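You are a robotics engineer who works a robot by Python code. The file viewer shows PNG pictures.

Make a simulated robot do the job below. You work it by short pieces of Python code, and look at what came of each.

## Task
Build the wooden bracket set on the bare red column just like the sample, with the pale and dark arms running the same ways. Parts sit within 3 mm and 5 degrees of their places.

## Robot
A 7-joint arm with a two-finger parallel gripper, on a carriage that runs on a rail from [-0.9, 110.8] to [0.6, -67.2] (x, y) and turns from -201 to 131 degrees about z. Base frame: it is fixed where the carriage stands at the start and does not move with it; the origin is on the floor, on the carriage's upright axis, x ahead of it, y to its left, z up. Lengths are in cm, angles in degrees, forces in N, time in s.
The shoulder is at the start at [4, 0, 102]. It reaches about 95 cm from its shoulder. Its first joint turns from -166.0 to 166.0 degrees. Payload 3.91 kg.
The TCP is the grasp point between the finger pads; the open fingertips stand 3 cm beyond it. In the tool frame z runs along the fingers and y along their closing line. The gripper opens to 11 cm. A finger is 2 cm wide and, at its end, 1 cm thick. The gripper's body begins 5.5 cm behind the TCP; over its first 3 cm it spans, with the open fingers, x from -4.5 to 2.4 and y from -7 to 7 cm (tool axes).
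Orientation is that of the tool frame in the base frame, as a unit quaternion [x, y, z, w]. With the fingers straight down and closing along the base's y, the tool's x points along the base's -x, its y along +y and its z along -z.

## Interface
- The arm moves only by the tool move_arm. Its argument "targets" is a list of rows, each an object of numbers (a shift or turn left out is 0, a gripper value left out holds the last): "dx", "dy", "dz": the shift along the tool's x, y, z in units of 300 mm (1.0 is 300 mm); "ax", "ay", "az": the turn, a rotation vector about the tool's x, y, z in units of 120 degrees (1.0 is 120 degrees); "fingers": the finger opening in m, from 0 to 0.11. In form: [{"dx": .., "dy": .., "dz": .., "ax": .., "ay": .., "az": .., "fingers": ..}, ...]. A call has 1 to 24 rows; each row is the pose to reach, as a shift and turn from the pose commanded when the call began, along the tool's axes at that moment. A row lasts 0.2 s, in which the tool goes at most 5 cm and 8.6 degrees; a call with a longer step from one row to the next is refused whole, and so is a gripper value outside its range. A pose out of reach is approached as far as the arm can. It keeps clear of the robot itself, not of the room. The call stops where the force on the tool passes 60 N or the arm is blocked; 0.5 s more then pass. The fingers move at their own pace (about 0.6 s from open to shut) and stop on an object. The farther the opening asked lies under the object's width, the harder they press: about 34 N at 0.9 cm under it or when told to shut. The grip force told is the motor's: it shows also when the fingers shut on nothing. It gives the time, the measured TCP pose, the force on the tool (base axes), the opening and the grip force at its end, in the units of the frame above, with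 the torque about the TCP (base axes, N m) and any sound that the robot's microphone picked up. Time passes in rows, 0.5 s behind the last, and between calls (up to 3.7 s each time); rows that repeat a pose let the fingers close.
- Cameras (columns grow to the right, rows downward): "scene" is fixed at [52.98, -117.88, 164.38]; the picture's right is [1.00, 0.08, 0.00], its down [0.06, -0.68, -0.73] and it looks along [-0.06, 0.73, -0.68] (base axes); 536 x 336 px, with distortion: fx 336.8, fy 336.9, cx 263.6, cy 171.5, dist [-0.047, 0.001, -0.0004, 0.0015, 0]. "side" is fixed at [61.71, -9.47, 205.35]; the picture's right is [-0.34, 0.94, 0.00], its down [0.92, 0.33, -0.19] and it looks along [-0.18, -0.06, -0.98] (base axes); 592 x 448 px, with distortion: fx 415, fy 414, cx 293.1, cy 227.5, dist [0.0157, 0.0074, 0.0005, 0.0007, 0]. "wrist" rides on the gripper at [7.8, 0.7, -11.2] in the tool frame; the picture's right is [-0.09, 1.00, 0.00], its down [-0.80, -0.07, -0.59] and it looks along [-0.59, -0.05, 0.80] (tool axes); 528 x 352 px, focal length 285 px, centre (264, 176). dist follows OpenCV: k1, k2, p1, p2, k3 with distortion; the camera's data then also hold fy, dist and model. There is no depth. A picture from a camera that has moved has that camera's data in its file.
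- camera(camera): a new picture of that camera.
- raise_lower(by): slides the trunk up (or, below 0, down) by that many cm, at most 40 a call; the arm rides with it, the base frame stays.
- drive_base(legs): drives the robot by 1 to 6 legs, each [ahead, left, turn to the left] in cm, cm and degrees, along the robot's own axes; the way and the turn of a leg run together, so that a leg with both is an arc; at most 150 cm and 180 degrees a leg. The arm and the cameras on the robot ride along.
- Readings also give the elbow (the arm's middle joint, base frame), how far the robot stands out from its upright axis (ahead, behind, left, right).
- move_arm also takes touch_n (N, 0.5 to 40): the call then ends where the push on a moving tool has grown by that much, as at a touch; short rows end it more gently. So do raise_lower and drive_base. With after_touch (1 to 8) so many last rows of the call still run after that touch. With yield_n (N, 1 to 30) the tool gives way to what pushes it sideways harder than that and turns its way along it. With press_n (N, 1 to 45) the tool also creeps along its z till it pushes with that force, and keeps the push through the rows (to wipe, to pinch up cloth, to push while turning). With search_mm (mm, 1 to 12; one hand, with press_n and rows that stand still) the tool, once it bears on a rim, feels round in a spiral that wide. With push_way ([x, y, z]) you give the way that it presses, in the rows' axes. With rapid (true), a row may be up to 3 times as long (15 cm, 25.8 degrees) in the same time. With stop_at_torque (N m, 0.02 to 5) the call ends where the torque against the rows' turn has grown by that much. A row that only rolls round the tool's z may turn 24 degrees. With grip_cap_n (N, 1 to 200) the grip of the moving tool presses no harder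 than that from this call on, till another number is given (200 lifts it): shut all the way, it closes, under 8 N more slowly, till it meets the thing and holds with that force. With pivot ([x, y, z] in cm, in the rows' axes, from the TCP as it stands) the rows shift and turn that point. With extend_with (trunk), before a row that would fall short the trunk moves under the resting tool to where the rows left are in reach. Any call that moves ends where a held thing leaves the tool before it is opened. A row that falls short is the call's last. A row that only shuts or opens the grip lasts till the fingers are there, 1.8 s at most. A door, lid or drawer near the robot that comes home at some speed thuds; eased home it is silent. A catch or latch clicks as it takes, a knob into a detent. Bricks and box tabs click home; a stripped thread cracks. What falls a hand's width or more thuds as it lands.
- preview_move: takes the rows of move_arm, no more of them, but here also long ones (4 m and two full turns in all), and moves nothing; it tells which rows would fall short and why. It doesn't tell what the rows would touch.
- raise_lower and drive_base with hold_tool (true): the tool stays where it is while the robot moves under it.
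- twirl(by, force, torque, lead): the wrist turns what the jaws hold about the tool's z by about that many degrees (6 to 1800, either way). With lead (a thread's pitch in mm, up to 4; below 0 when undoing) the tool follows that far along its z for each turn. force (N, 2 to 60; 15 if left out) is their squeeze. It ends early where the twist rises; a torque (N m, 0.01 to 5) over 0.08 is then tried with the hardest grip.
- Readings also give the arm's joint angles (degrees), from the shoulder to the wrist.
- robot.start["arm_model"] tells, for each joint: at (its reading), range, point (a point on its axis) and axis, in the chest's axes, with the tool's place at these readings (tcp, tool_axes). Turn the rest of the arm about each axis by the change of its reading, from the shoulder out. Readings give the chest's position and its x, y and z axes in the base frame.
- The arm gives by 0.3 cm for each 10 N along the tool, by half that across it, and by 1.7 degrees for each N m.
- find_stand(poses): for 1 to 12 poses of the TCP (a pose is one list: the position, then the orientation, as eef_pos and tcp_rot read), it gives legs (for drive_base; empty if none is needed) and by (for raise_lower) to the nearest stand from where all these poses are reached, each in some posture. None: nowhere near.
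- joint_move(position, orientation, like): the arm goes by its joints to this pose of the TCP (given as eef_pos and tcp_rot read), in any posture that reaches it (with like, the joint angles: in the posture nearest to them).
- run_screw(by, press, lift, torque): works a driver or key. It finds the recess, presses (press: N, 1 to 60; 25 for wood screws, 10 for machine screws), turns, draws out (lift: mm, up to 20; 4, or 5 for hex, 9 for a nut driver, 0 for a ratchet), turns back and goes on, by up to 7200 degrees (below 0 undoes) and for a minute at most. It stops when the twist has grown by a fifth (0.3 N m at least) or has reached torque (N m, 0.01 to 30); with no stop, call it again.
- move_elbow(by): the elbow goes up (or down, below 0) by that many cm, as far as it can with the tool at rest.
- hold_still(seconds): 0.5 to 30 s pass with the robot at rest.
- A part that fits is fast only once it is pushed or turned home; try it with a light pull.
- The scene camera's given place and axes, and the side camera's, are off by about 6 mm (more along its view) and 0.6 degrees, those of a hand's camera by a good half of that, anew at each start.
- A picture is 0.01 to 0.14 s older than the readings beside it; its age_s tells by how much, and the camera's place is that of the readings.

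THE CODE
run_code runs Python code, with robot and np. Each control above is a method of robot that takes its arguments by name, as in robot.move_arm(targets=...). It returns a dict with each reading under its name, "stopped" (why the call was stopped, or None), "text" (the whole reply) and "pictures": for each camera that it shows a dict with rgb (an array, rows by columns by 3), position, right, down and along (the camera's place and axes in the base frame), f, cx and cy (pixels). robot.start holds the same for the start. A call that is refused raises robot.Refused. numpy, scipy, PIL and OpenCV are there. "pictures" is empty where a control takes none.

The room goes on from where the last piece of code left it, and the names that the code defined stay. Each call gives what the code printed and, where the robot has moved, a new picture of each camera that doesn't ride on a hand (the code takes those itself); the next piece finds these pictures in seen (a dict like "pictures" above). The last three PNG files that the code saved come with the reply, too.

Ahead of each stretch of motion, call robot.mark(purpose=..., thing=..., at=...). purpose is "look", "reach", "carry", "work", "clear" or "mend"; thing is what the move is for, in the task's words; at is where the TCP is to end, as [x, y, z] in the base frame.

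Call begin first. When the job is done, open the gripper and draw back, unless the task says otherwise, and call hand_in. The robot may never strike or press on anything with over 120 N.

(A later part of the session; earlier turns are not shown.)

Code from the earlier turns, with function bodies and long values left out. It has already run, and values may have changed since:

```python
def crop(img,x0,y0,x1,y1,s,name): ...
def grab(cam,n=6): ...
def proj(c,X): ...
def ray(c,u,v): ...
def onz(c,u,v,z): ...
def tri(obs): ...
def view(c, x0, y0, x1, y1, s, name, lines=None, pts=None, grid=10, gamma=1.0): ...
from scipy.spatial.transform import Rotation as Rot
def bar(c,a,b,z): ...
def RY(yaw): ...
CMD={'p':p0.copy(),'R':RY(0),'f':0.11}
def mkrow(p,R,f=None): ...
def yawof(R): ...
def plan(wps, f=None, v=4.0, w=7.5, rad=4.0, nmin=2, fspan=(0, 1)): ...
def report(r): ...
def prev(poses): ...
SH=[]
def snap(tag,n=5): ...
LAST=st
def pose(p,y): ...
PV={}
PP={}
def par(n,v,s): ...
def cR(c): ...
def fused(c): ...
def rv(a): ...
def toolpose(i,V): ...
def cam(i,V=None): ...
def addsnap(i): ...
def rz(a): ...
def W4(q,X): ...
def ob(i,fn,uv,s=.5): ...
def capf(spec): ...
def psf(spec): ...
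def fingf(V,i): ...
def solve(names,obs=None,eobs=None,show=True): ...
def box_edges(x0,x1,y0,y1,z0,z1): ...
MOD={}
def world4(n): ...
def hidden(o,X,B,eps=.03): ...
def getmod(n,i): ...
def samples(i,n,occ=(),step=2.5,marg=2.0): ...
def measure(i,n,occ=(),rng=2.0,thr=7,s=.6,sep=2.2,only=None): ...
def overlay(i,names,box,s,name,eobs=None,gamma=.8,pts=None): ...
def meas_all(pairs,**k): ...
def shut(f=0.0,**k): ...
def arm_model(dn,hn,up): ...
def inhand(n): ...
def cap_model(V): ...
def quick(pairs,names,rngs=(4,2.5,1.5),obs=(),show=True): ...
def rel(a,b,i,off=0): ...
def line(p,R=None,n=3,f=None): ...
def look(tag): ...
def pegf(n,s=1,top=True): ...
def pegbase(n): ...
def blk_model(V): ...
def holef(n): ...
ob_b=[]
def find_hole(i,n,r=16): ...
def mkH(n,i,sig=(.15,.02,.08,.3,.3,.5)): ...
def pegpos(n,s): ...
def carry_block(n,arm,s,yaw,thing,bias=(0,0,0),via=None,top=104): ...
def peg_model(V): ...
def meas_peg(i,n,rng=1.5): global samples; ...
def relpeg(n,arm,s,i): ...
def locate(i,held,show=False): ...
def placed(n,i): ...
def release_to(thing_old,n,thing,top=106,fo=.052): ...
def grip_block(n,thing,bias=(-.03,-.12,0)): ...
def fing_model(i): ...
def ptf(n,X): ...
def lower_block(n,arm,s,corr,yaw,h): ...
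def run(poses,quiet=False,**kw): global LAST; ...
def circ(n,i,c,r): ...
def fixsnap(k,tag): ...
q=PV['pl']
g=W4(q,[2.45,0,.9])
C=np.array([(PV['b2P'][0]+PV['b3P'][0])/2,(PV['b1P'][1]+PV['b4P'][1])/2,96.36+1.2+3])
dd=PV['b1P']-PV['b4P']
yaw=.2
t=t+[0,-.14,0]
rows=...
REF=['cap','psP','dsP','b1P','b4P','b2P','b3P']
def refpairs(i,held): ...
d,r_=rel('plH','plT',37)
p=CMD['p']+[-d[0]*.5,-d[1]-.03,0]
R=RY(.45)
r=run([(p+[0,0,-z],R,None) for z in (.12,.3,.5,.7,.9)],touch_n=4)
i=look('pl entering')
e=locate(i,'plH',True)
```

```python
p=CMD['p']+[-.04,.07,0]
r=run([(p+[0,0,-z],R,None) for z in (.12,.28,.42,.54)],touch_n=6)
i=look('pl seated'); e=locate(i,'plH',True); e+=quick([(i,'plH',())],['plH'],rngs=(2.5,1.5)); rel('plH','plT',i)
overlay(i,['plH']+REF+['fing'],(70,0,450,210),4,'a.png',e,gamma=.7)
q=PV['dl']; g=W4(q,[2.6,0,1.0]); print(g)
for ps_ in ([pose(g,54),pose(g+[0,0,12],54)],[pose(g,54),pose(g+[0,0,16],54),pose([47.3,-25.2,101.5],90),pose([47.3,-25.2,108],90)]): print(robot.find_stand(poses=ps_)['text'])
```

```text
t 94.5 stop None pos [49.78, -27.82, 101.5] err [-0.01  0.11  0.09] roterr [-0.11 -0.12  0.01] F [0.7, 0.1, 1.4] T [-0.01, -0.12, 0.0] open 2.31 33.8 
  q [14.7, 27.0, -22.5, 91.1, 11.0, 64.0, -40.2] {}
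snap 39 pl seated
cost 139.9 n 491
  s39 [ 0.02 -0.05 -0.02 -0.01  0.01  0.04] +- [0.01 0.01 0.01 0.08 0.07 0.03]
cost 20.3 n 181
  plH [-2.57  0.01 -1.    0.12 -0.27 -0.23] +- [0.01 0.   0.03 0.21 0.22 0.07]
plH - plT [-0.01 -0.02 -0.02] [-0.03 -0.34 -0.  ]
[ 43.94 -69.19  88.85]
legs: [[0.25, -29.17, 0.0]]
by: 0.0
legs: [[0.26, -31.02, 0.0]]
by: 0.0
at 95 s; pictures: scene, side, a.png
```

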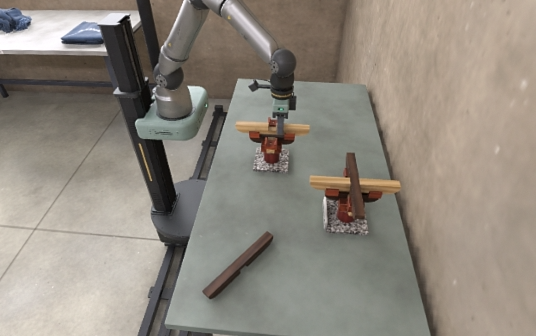

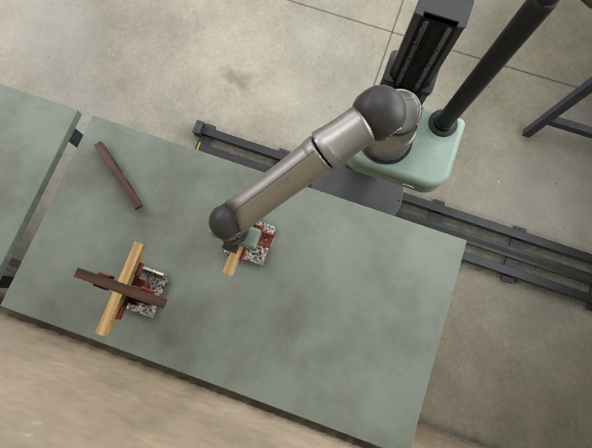

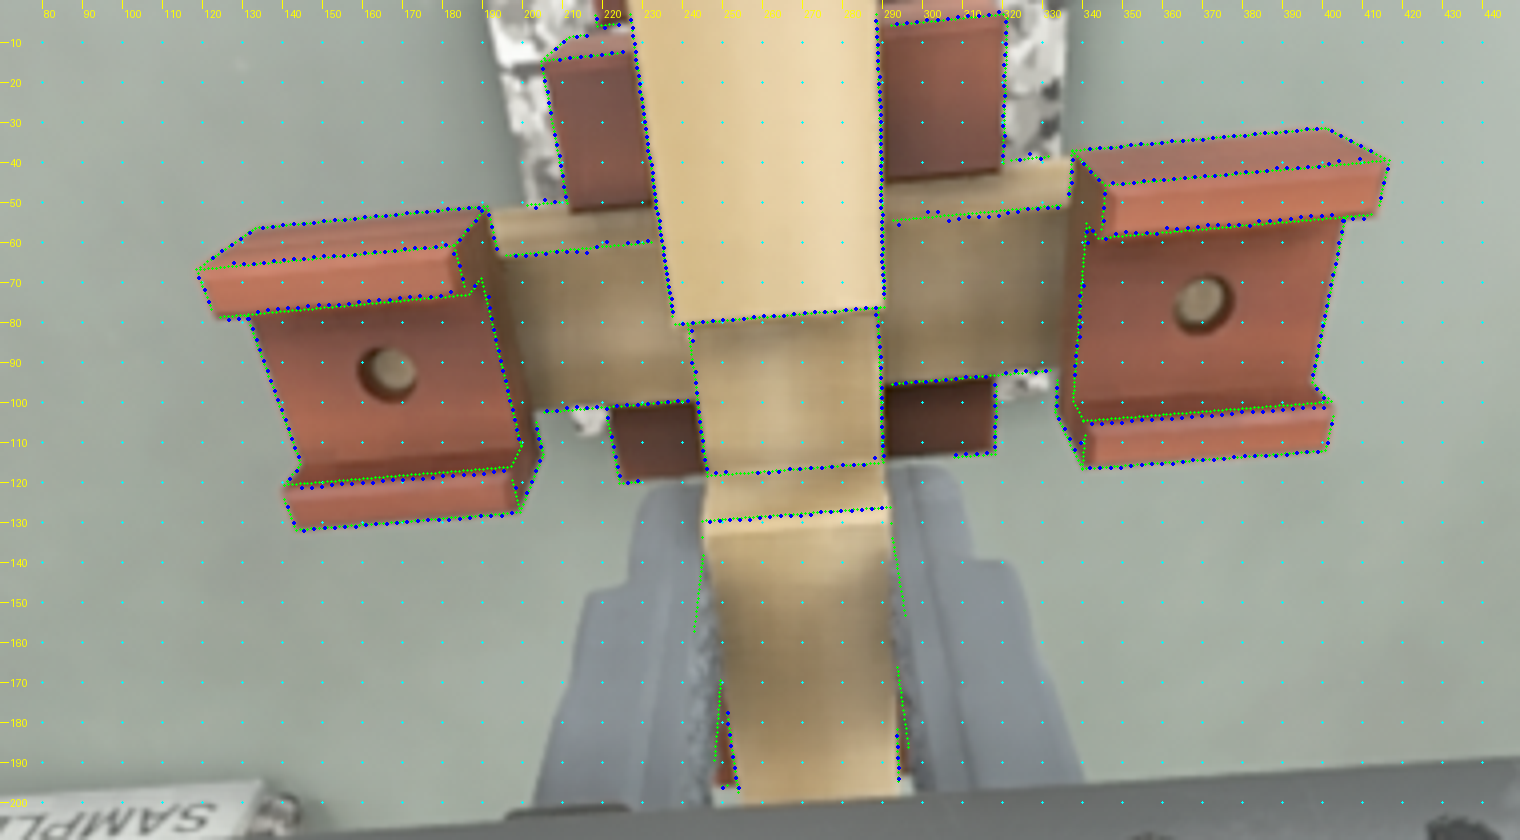

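```python
pp,RR=MOD['plH'][1](PV,39); par('plP',[pp[0],pp[1],100.56,.2],[.06,.05,.03,.3]); MOD['plP']=(MOD['pl'][0],world4('plP'))
p=CMD['p'].copy()
robot.mark(purpose='clear',thing='long pale arm',at=[44.5,-31.5,108.0])
run([(p,CMD['R'],.04)])
run(plan([([p[0],p[1],107.5],CMD['R']),([44.5,-31.5,108],RY(15))],rad=2.5))
robot.mark(purpose='reach',thing='long dark arm',at=list(map(float,g)))
b=LAST
r=robot.drive_base(legs=[[0.26,-31.0,0.0]]); print(r['text']); LAST=r
A0=np.array(b['chest axes']).T;A1=np.array(r['chest axes']).T; dR=Rot.from_matrix(A1@A0.T)
CMD['p']=np.array(r['chest position'])+dR.apply(CMD['p']-np.array(b['chest position'])); CMD['R']=dR*CMD['R']; report(r)
i=look('after drive')
overlay(i,['dl','fing'],(100,0,400,215),5,'a.png')
```

```text
t 95.5 stop None pos [49.78, -27.82, 101.5] err [-0.01  0.11  0.09] roterr [-0.11 -0.12  0.01] F [-0.4, 0.2, 1.0] T [0.0, 0.02, 0.0] open 4.01 0.1 
  q [14.7, 27.0, -22.5, 91.1, 11.0, 64.1, -40.2] {}
t 97.2 stop None pos [44.52, -31.39, 107.87] err [ 0.02  0.11 -0.13] roterr [-0.14  0.21 -0.05] F [-0.3, 0.8, 0.6] T [-0.02, 0.04, -0.02] open 4.01 0.0 
  q [20.9, 20.3, -21.8, 90.3, 7.6, 71.0, -58.9] {}
time: 99.4
eef_pos: [45.09, -61.09, 107.8]
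tcp_rot: [-0.134, 0.991, -0.001, -0.002]
contact_force: [-0.1, 0.1, 0.4]
ft_torque: [-0.02, 0.0, -0.03]
opening: 4.01
finger_force: 0.1
joint angles: [20.9, 20.3, -21.8, 90.2, 7.6, 71.0, -58.8]
elbow: [19.22, -37.21, 136.58]
trunk travel left (down, up): [-46.6, 12.4]
robot x, y, heading: [0.16, -30.2, 0.3]
stands out: [50.1, 20.9, 161.8, 58.2]
chest position: [0.38, -29.96, 102.03]
chest axes: [[1.0, 0.0078, 0.0], [-0.0078, 1.0, 0.0001], [0.0, -0.0001, 1.0]]
t 99.4 stop None pos [45.09, -61.09, 107.8] err [-0.05  0.08 -0.14] roterr [-0.15  0.21 -0.05] F [-0.1, 0.1, 0.4] T [-0.02, 0.0, -0.03] open 4.01 0.1 
  q [20.9, 20.3, -21.8, 90.2, 7.6, 71.0, -58.8] {}
snap 40 after drive
at 99 s; pictures: scene, side, a.png
```

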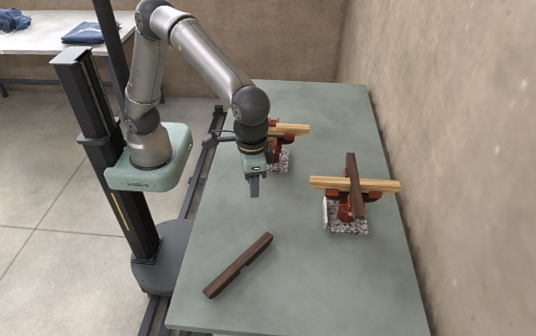

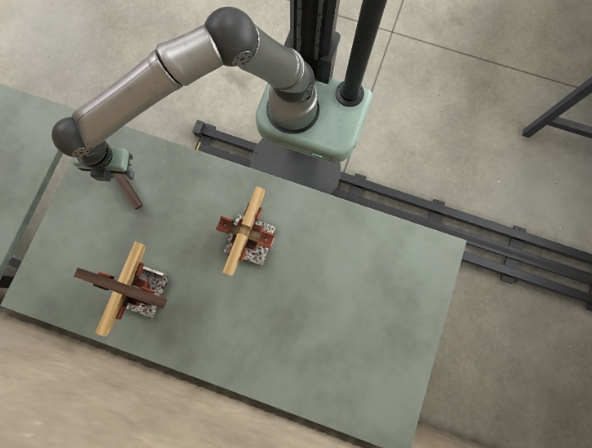

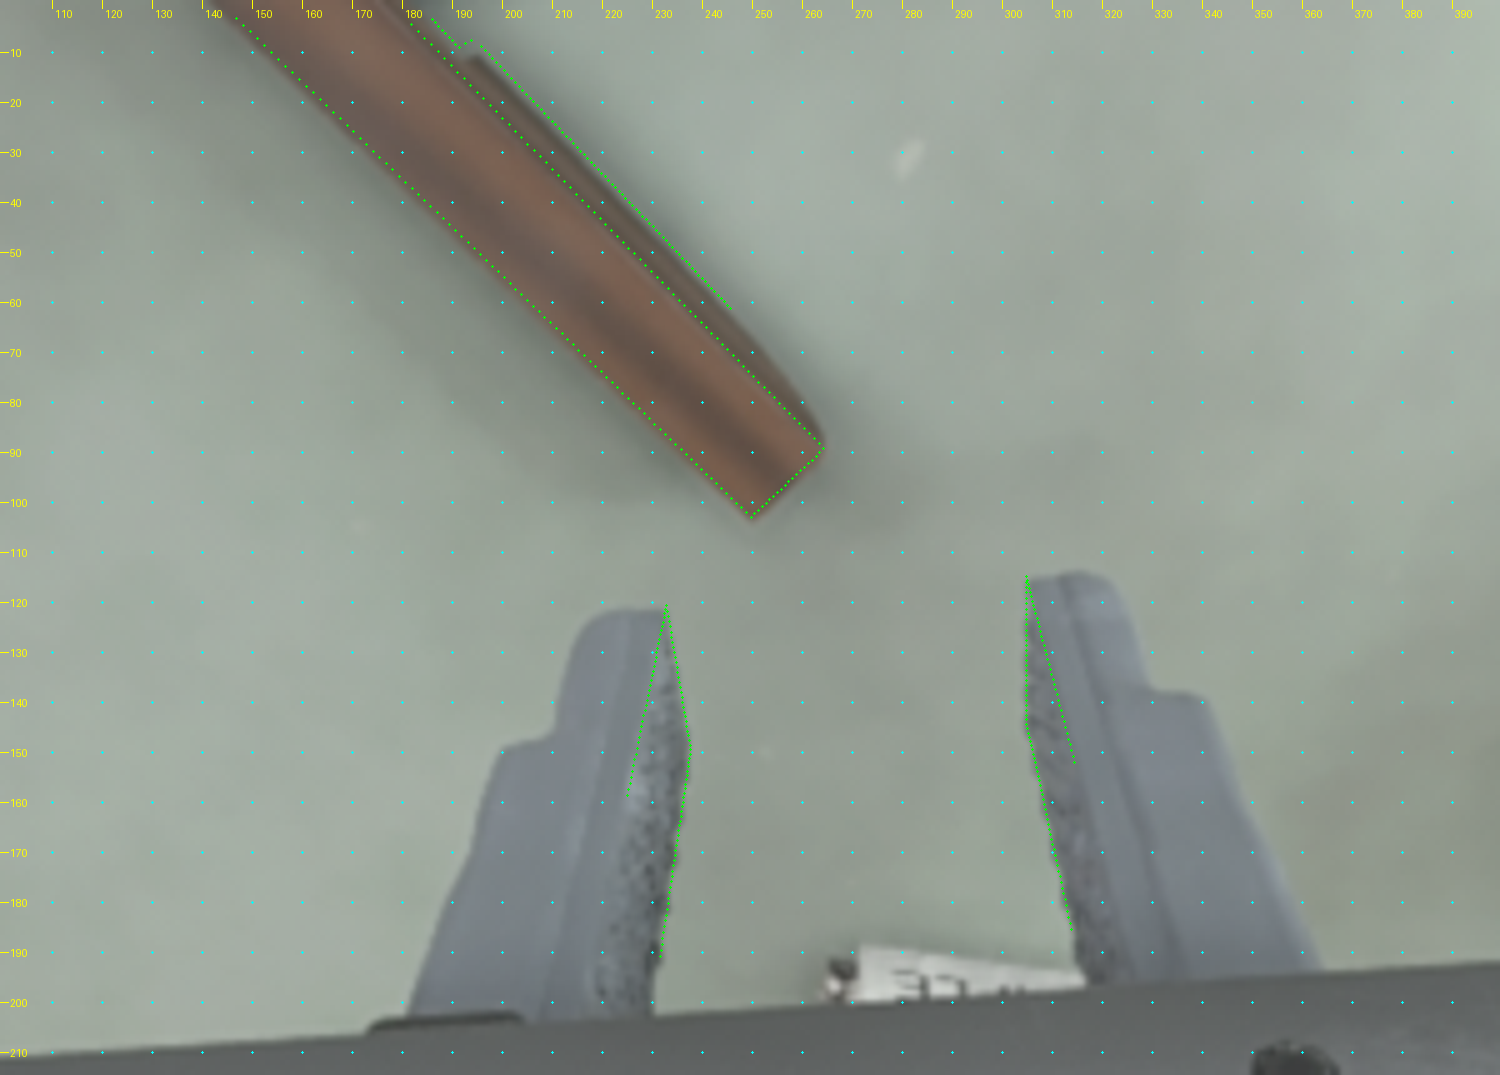

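```python
par('dl',PV['dl'],[1,1,.04,2]); par('dld',[12.03,1.2,1.27],[.06,.01,.01]); PV['dlh'][:]=3.0
e=quick([(40,'dl',())],['dl','dld'],rngs=(3,2,1.5,1.5))
overlay(40,['dl'],(135,0,275,110),11,'a.png',e,gamma=.7)
q=PV['dl']; g=W4(q,[2.6,0,1.0])
robot.mark(purpose='reach',thing='long dark arm',at=list(map(float,g)))
run(plan([([g[0],g[1],101],RY(q[3])),([g[0],g[1],98],RY(q[3]))],f=.044,rad=3))
i=look('above dl')
overlay(i,['dl','fing'],(150,0,400,215),6,'b.png')
```

```text
cost 12.5 n 171
  dl [ 42.64 -71.22  87.85  54.36] +- [0.04 0.06 0.04 0.12]
  dld [12.03  1.2   1.27] +- [0.06 0.01 0.01]
t 101.5 stop None pos [44.04, -69.06, 97.87] err [-0.11  0.05 -0.13] roterr [-0.1  -0.05 -0.11] F [0.0, 0.0, 0.0] T [0.01, 0.01, -0.02] open 4.32 0.1 
  q [35.1, 30.9, -13.8, 89.7, 8.1, 60.3, -104.8] {}
snap 41 above dl
at 101 s; pictures: scene, side, a.png, b.png
```

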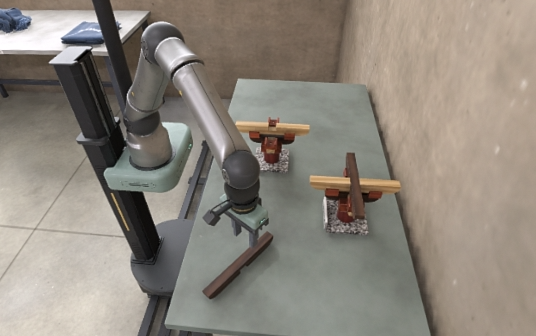

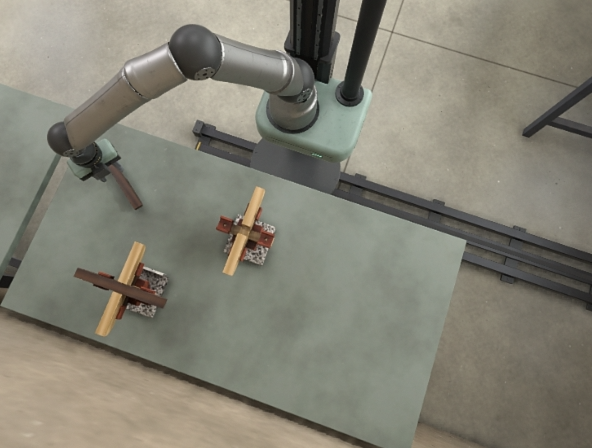

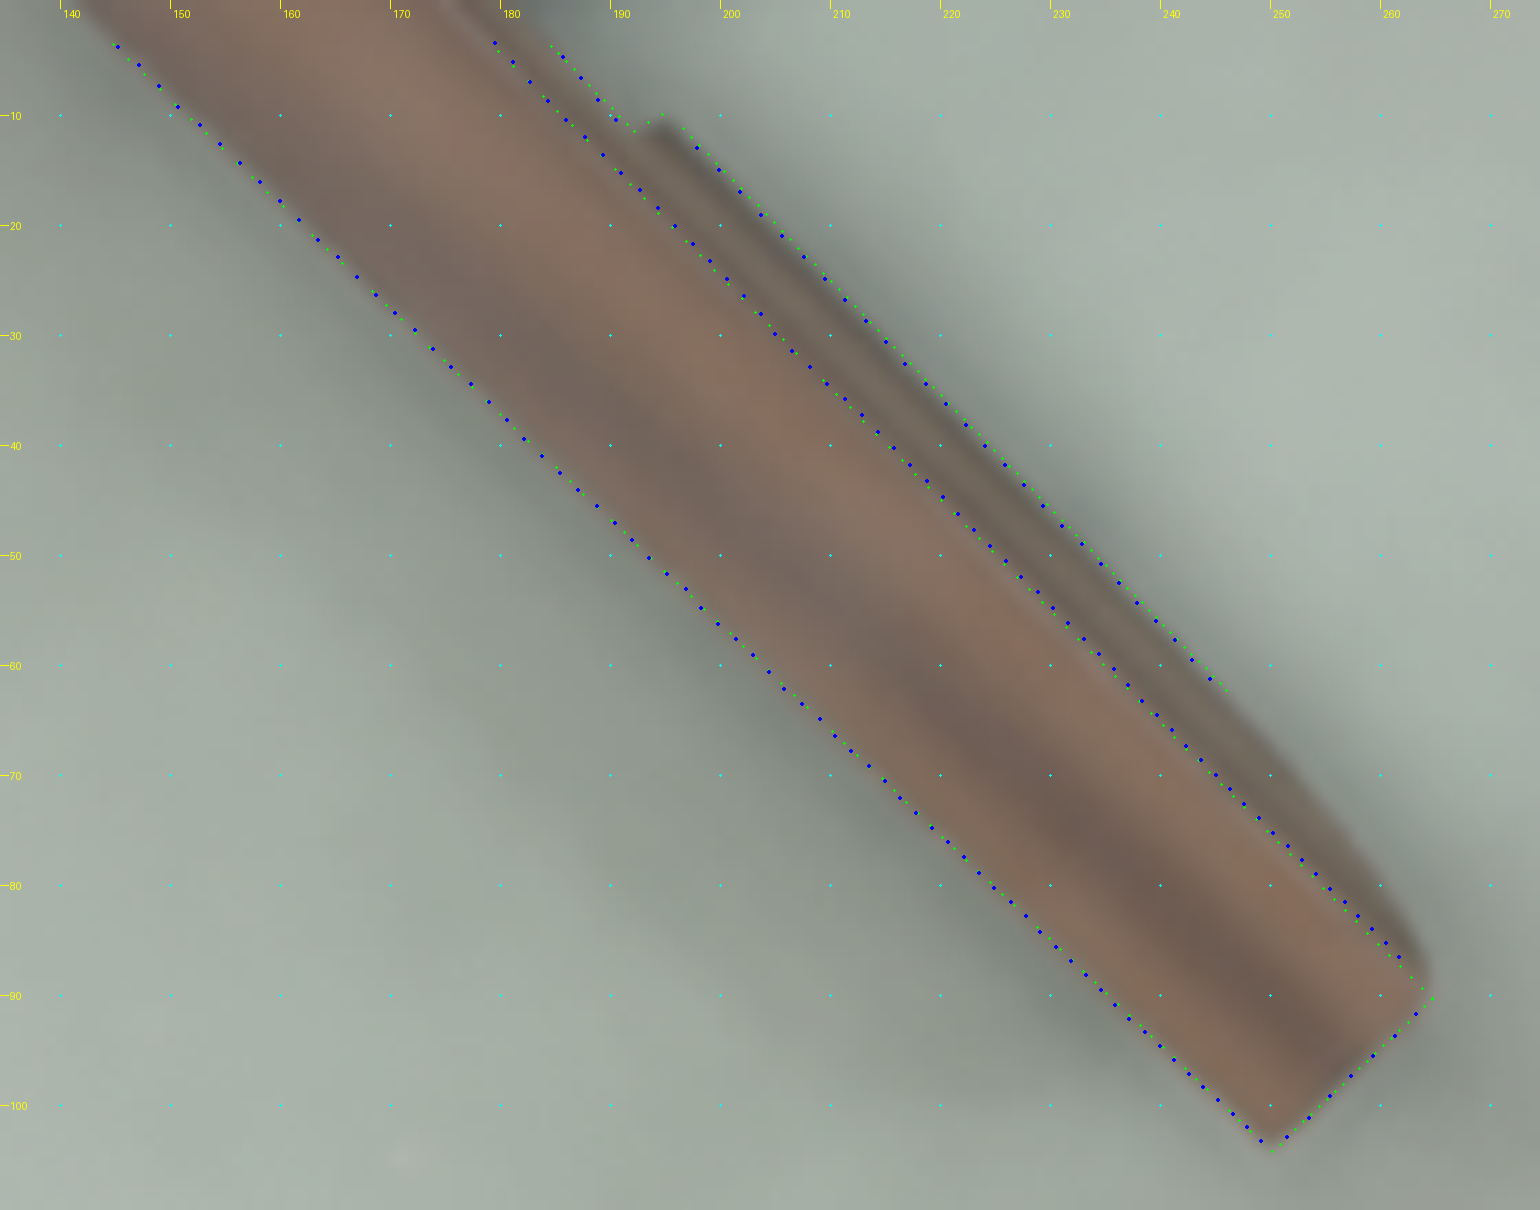

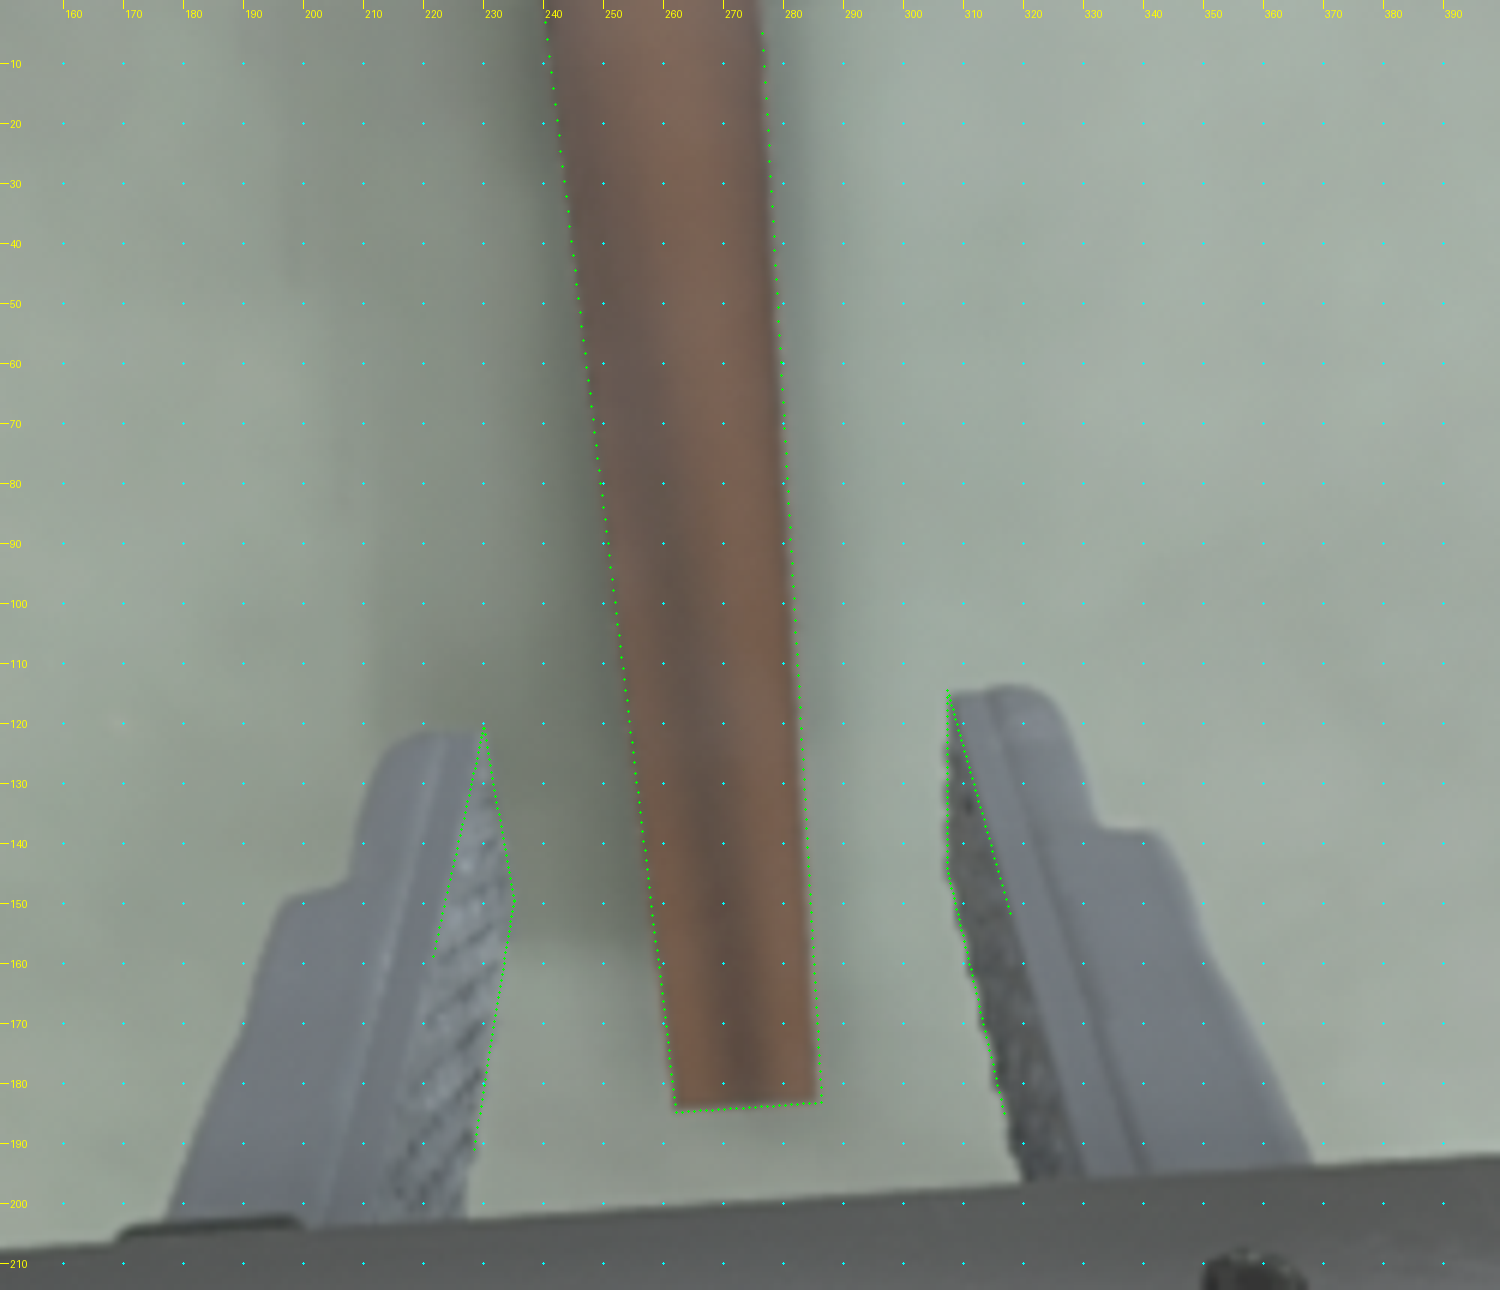

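```python
quick([(40,'dl',()),(41,'dl',())],['dl','s40','s41'],rngs=(2,1.5))
q=PV['dl']; g=W4(q,[2.62,0,1.05])
robot.mark(purpose='reach',thing='long dark arm',at=list(map(float,g)))
run(plan([(g+[0.02,-.08,0],RY(q[3]))],v=3),quiet=True); r=shut(0.0,grip_cap_n=34)
assert 2.1<r['opening']<2.5
i=look('dl gripped'); mkH('dl',i,(.06,.02,.06,.3,.2,.5)); quick([(i,'dlH',())],['dlH'])
dd=PV['b3P']-PV['b2P']; yaw=np.degrees(np.arctan2(dd[1],dd[0])); C=np.array([(PV['b2P'][0]+PV['b3P'][0])/2,PV['plP'][1],100.56]); print(C,yaw)
yaw=90.35; par('dlT',[*C,yaw],[.1,.05,.03,.3]); MOD['dlT']=(MOD['dl'][0],world4('dlT'))
t=C-rz(yaw)@PV['dlH'][:3]; yc=yaw-PV['dlH'][5]
robot.mark(purpose='carry',thing='long dark arm',at=list(map(float,t)))
t=t+[0,-.05,0]; p=CMD['p'].copy()
rows=plan([([p[0],p[1]+1,104],RY(60)),([t[0],t[1]-17,108.5],RY(yc)),([t[0],t[1],108.5],RY(yc)),(t+[0,0,4.5],RY(yc))],rad=6)+[(t+[0,0,z],RY(yc),None) for z in (4.05,3.7,3.45)]
print(len(rows)); run(rows); i=look('dl hover')
REF=['cap','psP','dsP','b1P','b4P','b2P','b3P','plP']
e=locate(i,'dlH',True); e+=quick([(i,'dlH',())],['dlH'],rngs=(2.5,1.5)); rel('dlH','dlT',i); print(toolpose(i,PV)[0]-SH[i]['cp'])
overlay(i,['dlH']+REF+['fing'],(20,0,500,210),3.3,'a.png',e,gamma=.7)
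```

```text
cost 24.1 n 383
  dl [ 42.65 -71.21  87.82  54.25] +- [0.05 0.05 0.04 0.09]
  s40 [ 0.02 -0.01  0.01  0.04  0.02 -0.03] +- [0.05 0.05 0.06 0.09 0.09 0.09]
  s41 [-0.02  0.01  0.05  0.    0.01  0.04] +- [0.05 0.05 0.05 0.1  0.1  0.09]
t 104.0 stop None pos [44.09, -69.23, 88.95] err [-0.11 -0.07  0.08] roterr [-0.1  -0.05 -0.09] F [0.5, -1.3, -0.2] T [0.02, -0.01, -0.02] open 2.34 33.9 
  q [36.4, 37.9, -11.9, 93.5, 9.5, 49.5, -105.8] {}
snap 42 dl gripped
offset [-2.5  -0.03 -1.14]
cost 11.6 n 96
  dlH [-2.5  -0.03 -1.18 -0.   -0.01 -0.08] +- [0.06 0.   0.04 0.3  0.2  0.09]
[ 47.28 -27.84 100.56] 90.38889277138577
20
t 108.3 stop None pos [47.32, -25.4, 105.0] err [ 0.08 -0.01 -0.19] roterr [-0.16 -0.   -0.43] F [0.2, 0.1, -1.2] T [0.02, 0.01, -0.01] open 2.34 34.0 
  q [1.8, 9.2, 8.6, 108.8, -1.9, 62.2, -82.1] {}
snap 43 dl hover
cost 122.4 n 482
  s43 [ 0.    0.03  0.    0.04  0.02 -0.04] +- [0.02 0.01 0.01 0.07 0.08 0.03]
cost 18.4 n 93
  dlH [-2.5  -0.   -1.08 -0.01  0.08 -0.16] +- [0.06 0.   0.04 0.3  0.2  0.08]
dlH - dlT [ 0.08 -0.02  3.46] [-0.17  0.   -0.42]
[ 0.11  0.03 -0.09]
at 108 s; pictures: scene, side, a.png
```

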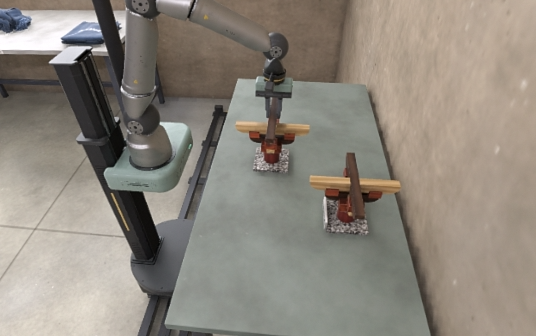

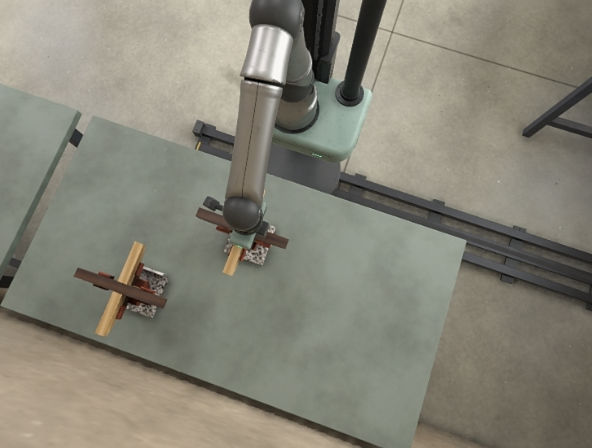

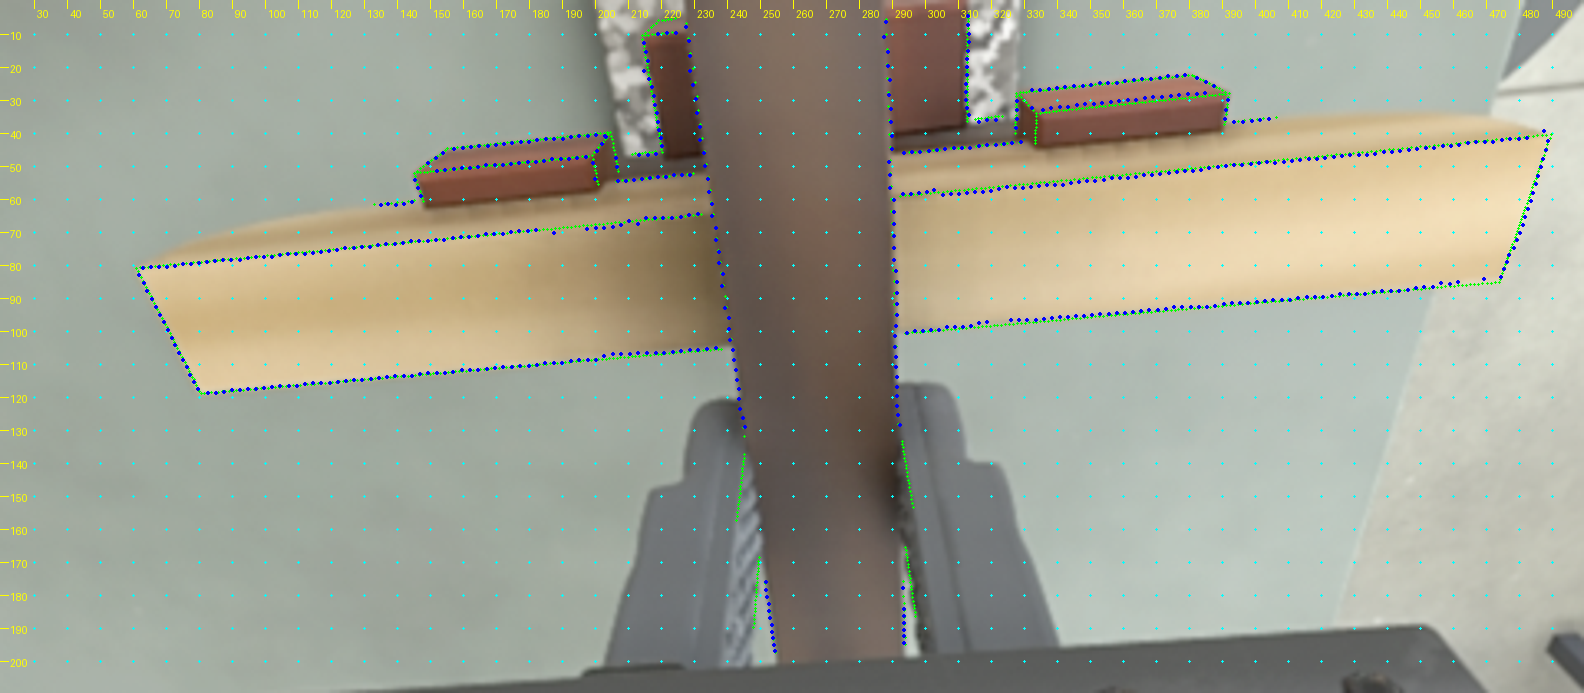

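```python
quick([('side',n,()) for n in('cap','ps','ds','pl','dl','b1','b2','b3','b4')],['side'],rngs=(2,1.5),obs=[o for o in ob_b if o[0]=='side'])
quick([('scene',n,('cap',)) for n in('cap','ps','ds','pl','dl','b1','b2','b3','b4')],['scene'],rngs=(2,1.5))
par('capS',PV['cap'],[.3,.3,.001,.01]); MOD['capS']=(cap_model,world4('capS')); quick([('side','capS',())],['capS'],rngs=(1.5,)); print(PV['cap'])
fixsnap('side','sd2'); pp,RR=MOD['dlH'][1](PV,43); print(pp)
par('dlS',[*pp,90],[.3,.3,.01,.5]); MOD['dlS']=(MOD['dl'][0],world4('dlS'))
E=MOD['dl'][0](PV)[0]; ends=[k for k in range(len(E)) if abs(E[k,0,0])>11.9 and E[k,0,0]==E[k,1,0]]
for it in range(2):
    e=[measure('sd2','dlS',rng=1.5,only=ends)]; solve(['dlS'],obs=[],eobs=e,show=it==1)
overlay('sd2',['dlS'],(190,195,295,260),14,'a.png',e)
```

```text
cost 46.8 n 251
  side [ 0.46  0.32 -0.39 -0.1   0.31  0.17] +- [0.49 0.32 0.1  0.15 0.24 0.04]
cost 31.1 n 231
  scene [ 0.68  0.11 -0.09 -0.28  0.03  1.02] +- [0.23 0.11 0.36 0.13 0.14 0.07]
cost 5.8 n 37
  capS [ 47.2  -27.83  94.57   0.37] +- [0.05 0.05 0.   0.01]
[ 47.26 -27.79  94.57   0.37]
[ 47.36 -27.86 104.02]
cost 0.5 n 10
  dlS [ 47.36 -27.91 104.02  90.  ] +- [0.3  0.07 0.01 0.5 ]
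at 108 s; pictures: a.png
```

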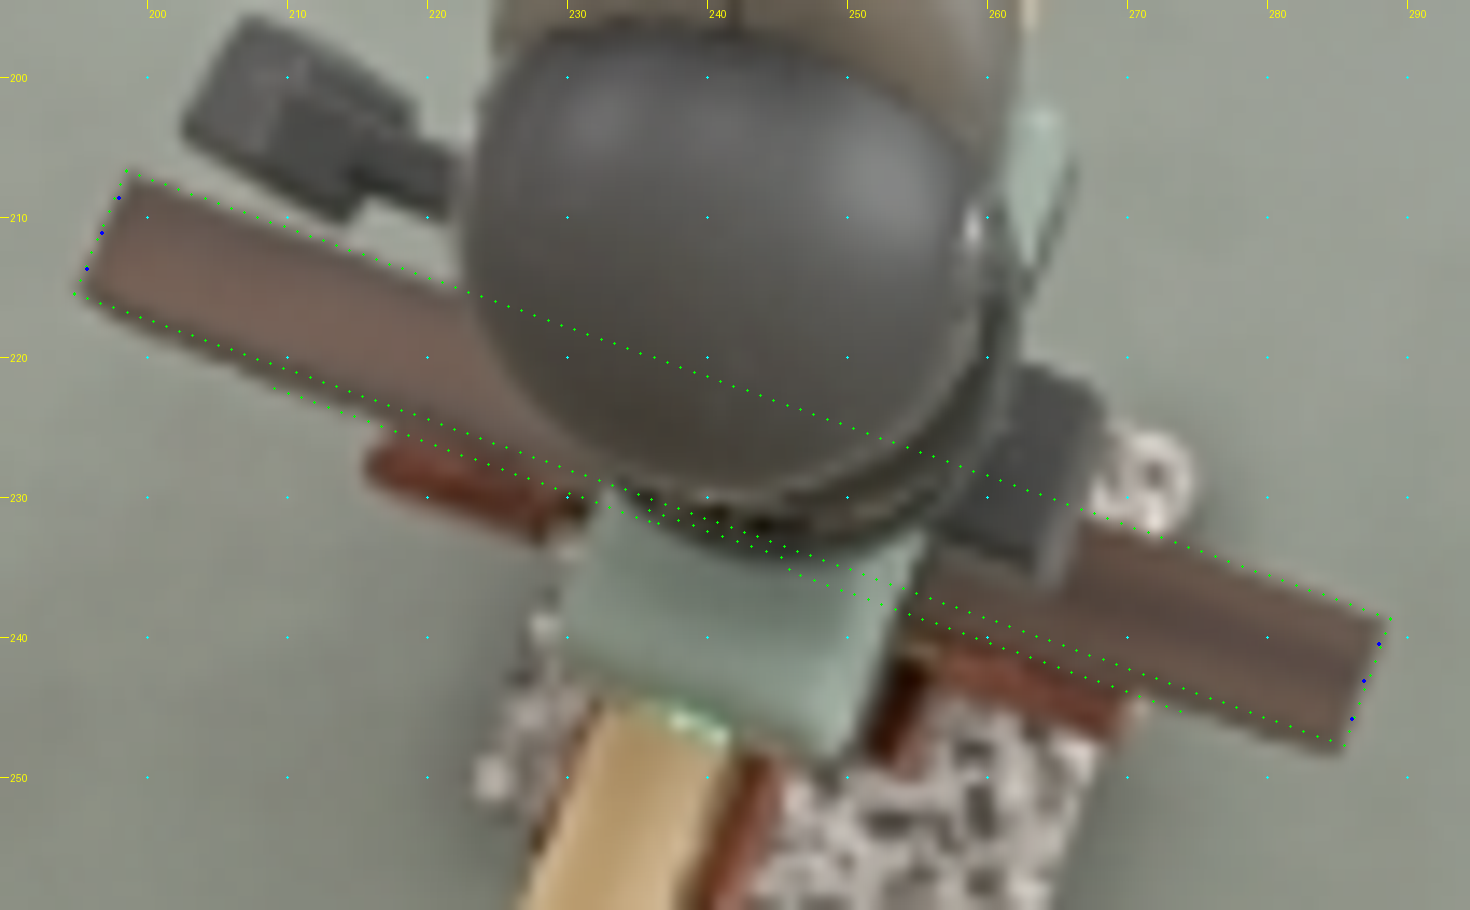

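```python
quick(refpairs(43,'dlH'),['s43','plP','b1P','b4P'],rngs=(2,1.5))
p=CMD['p']+[-.05,.02,0]; R=RY(yawof(CMD['R'])+.25)
r=run([(p+[0,0,-z],R,None) for z in (.2,.45,.7,1.0,1.3,1.6)],touch_n=4)
i=look('dl entering'); e=locate(i,'dlH',True); rel('dlH','dlT',i); rel('dlH','plP',i,90)
```

```text
cost 109.1 n 499
  s43 [0.01 0.01 0.01 0.01 0.05 0.01] +- [0.02 0.02 0.03 0.08 0.09 0.09]
  plP [ 47.27 -27.86 100.57   0.2 ] +- [0.01 0.02 0.02 0.09]
  b1P [ 53.08 -27.81  96.34   0.22] +- [0.02 0.02 0.03 0.38]
  b4P [ 41.43 -27.89  96.38   0.07] +- [0.02 0.02 0.03 0.42]
t 110.0 stop None pos [47.25, -25.36, 103.4] err [ 0.06  0.01 -0.19] roterr [-0.16 -0.   -0.03] F [0.0, -1.0, -1.5] T [0.0, 0.01, 0.0] open 2.34 34.6 
  q [1.8, 9.9, 8.6, 110.7, -2.0, 59.6, -82.4] {}
snap 44 dl entering
cost 126.7 n 537
  s44 [-0.03 -0.12  0.04  0.21  0.09 -0.01] +- [0.01 0.01 0.01 0.06 0.08 0.03]
dlH - dlT [-0.05 -0.07  1.88] [-0.02  0.1   0.05]
dlH - plP [-0.05 -0.05  1.87] [-0.02  0.1   0.2 ]
at 110 s; pictures: scene, side
```

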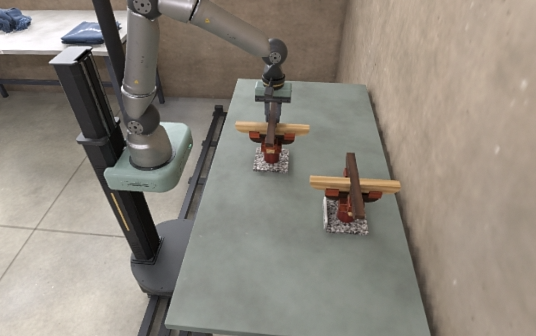

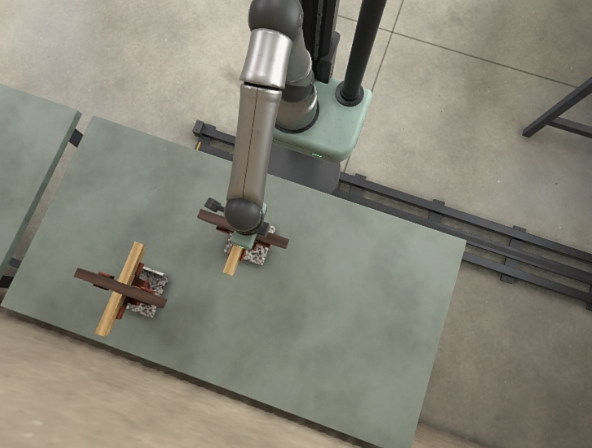

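```python
p=CMD['p']+[.04,.04,0]
r=run([(p+[0,0,-z],R,None) for z in (.2,.45,.7,.95,1.2,1.5,1.75,1.95,2.1)],touch_n=6)
i=look('dl seated'); e=locate(i,'dlH',True); e+=quick([(i,'dlH',())],['dlH'],rngs=(2.5,1.5)); rel('dlH','dlT',i); rel('dlH','plP',i,90)
overlay(i,['dlH']+REF+['fing'],(0,0,528,210),3,'a.png',e,gamma=.7)
```

```text
t 112.6 stop stopped in row 9: the force on the tool changed by as much as was asked; the commanded pose now lies on the row's line, as far along as the tool got pos [47.19, -25.28, 101.57] err [-0.04  0.05  0.  ] roterr [-0.16 -0.   -0.03] F [-0.5, 0.4, 1.0] T [0.04, -0.02, -0.01] open 2.34 33.8 
  q [1.7, 11.2, 8.6, 112.3, -2.2, 56.7, -82.1] {}
snap 45 dl seated
cost 125.2 n 576
  s45 [-0.01 -0.06 -0.02  0.18  0.12  0.02] +- [0.01 0.   0.01 0.05 0.06 0.03]
cost 42.9 n 88
  dlH [-2.5  -0.01 -1.   -0.03  0.06 -0.25] +- [0.06 0.01 0.04 0.3  0.2  0.1 ]
dlH - dlT [-0.03  0.02  0.04] [ 0.01  0.06 -0.  ]
dlH - plP [-0.03  0.04  0.03] [0.02 0.06 0.15]
at 113 s; pictures: scene, side, a.png
```

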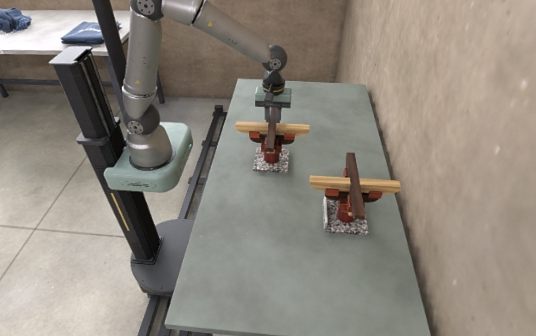

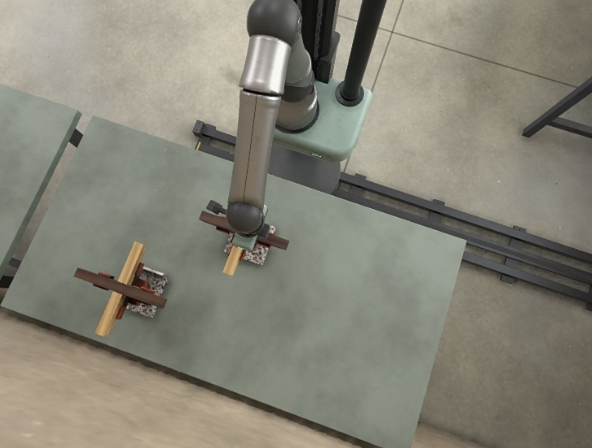

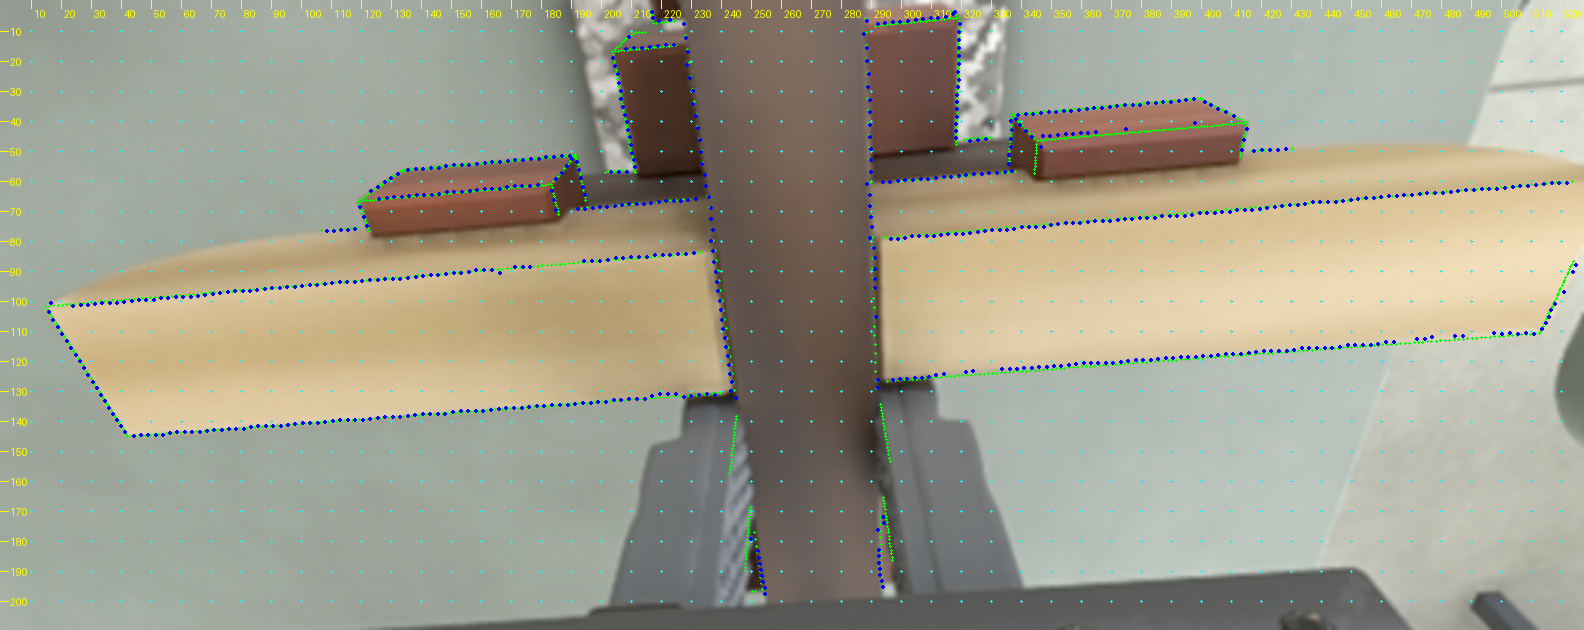

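```python
p=CMD['p'].copy()
robot.mark(purpose='clear',thing='long dark arm',at=[38.0,-36.0,118.0])
run([(p,CMD['R'],.04)])
run(plan([([p[0],p[1],110],CMD['R']),([38,-36,118],RY(60))],f=.11,rad=3.5,fspan=(.3,1)))
i=look('final')
par('dlP',PV['dlT'],[.3,.3,.3,1]); MOD['dlP']=(MOD['dl'][0],world4('dlP'))
REF=['cap','psP','dsP','b1P','b4P','b2P','b3P','plP','dlP']
e=locate(i,None,True)
for n in REF[1:]: par(n,PV[n],[.15,.15,.15,1.5])
e=quick(refpairs(i,None),['s%d'%i]+REF[1:],rngs=(2,1.5),show=False)
for n in REF[1:]: print(n,(PV[n][:3]-PV['cap'][:3])@rz(PV['cap'][3]),round(PV[n][3]-PV['cap'][3],2))
overlay(i,REF+['fing'],(120,20,420,215),5,'a.png',gamma=.7)
# the same model laid over the sample
par('smp',[71.3,-51.8,94.57,.4],[1,1,.5,3])
def onsample(n):
    def f(V,i):
        p,R=MOD[n][1](V,i); Q=rz(V['smp'][3]-V['cap'][3]); return V['smp'][:3]+Q@(p-V['cap'][:3]),Q@R
    return f
SM=['S'+n for n in REF]
for n in REF: MOD['S'+n]=(MOD[n][0],onsample(n))
fixsnap('scene','sc3'); fixsnap('side','sd3')
quick([(k,n,tuple(SM)) for k in('sc3','sd3') for n in('SplP','SdlP')],['smp'],rngs=(3,2,1.5))
overlay('sc3',REF+SM,(225,105,410,240),8,'b.png',gamma=.7)
view(cam('sd3'),65,180,300,345,6,'c.png',grid=0,gamma=.8)
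```

```text
t 113.2 stop None pos [47.14, -25.31, 101.49] err [-0.09  0.02 -0.08] roterr [-0.16 -0.   -0.03] F [-0.5, -0.5, 0.4] T [-0.01, 0.0, 0.0] open 4.02 0.1 
  q [1.6, 11.2, 8.7, 112.3, -2.2, 56.6, -82.0] {}
t 115.4 stop None pos [38.09, -35.75, 118.19] err [0.09 0.25 0.19] roterr [-0.02  0.26 -0.51] F [0.0, 0.3, -0.5] T [0.03, 0.01, -0.01] open 10.97 0.0 
  q [10.2, -8.5, 0.3, 107.1, -0.2, 81.5, -68.9] {}
snap 46 final
cost 79.5 n 359
  s46 [ 0.03  0.   -0.    0.02  0.09 -0.05] +- [0.03 0.03 0.04 0.08 0.07 0.05]
psP [0.06 0.01 1.8 ] 89.7
dsP [-0.03 -0.01  1.79] 0.05
b1P [5.82 0.   1.82] -0.09
b4P [-5.78 -0.05  1.85] -0.63
b2P [ 0.05 -5.88  1.84] -89.38
b3P [0.05 5.77 1.89] -89.95
plP [-0.06 -0.1   6.01] -0.17
dlP [-0.06 -0.12  5.96] 90.22
cost 50.4 n 252
  smp [ 71.49 -51.46  94.66   0.57] +- [0.02 0.02 0.03 0.11]
at 115 s; pictures: scene, side, a.png, b.png, c.png
```

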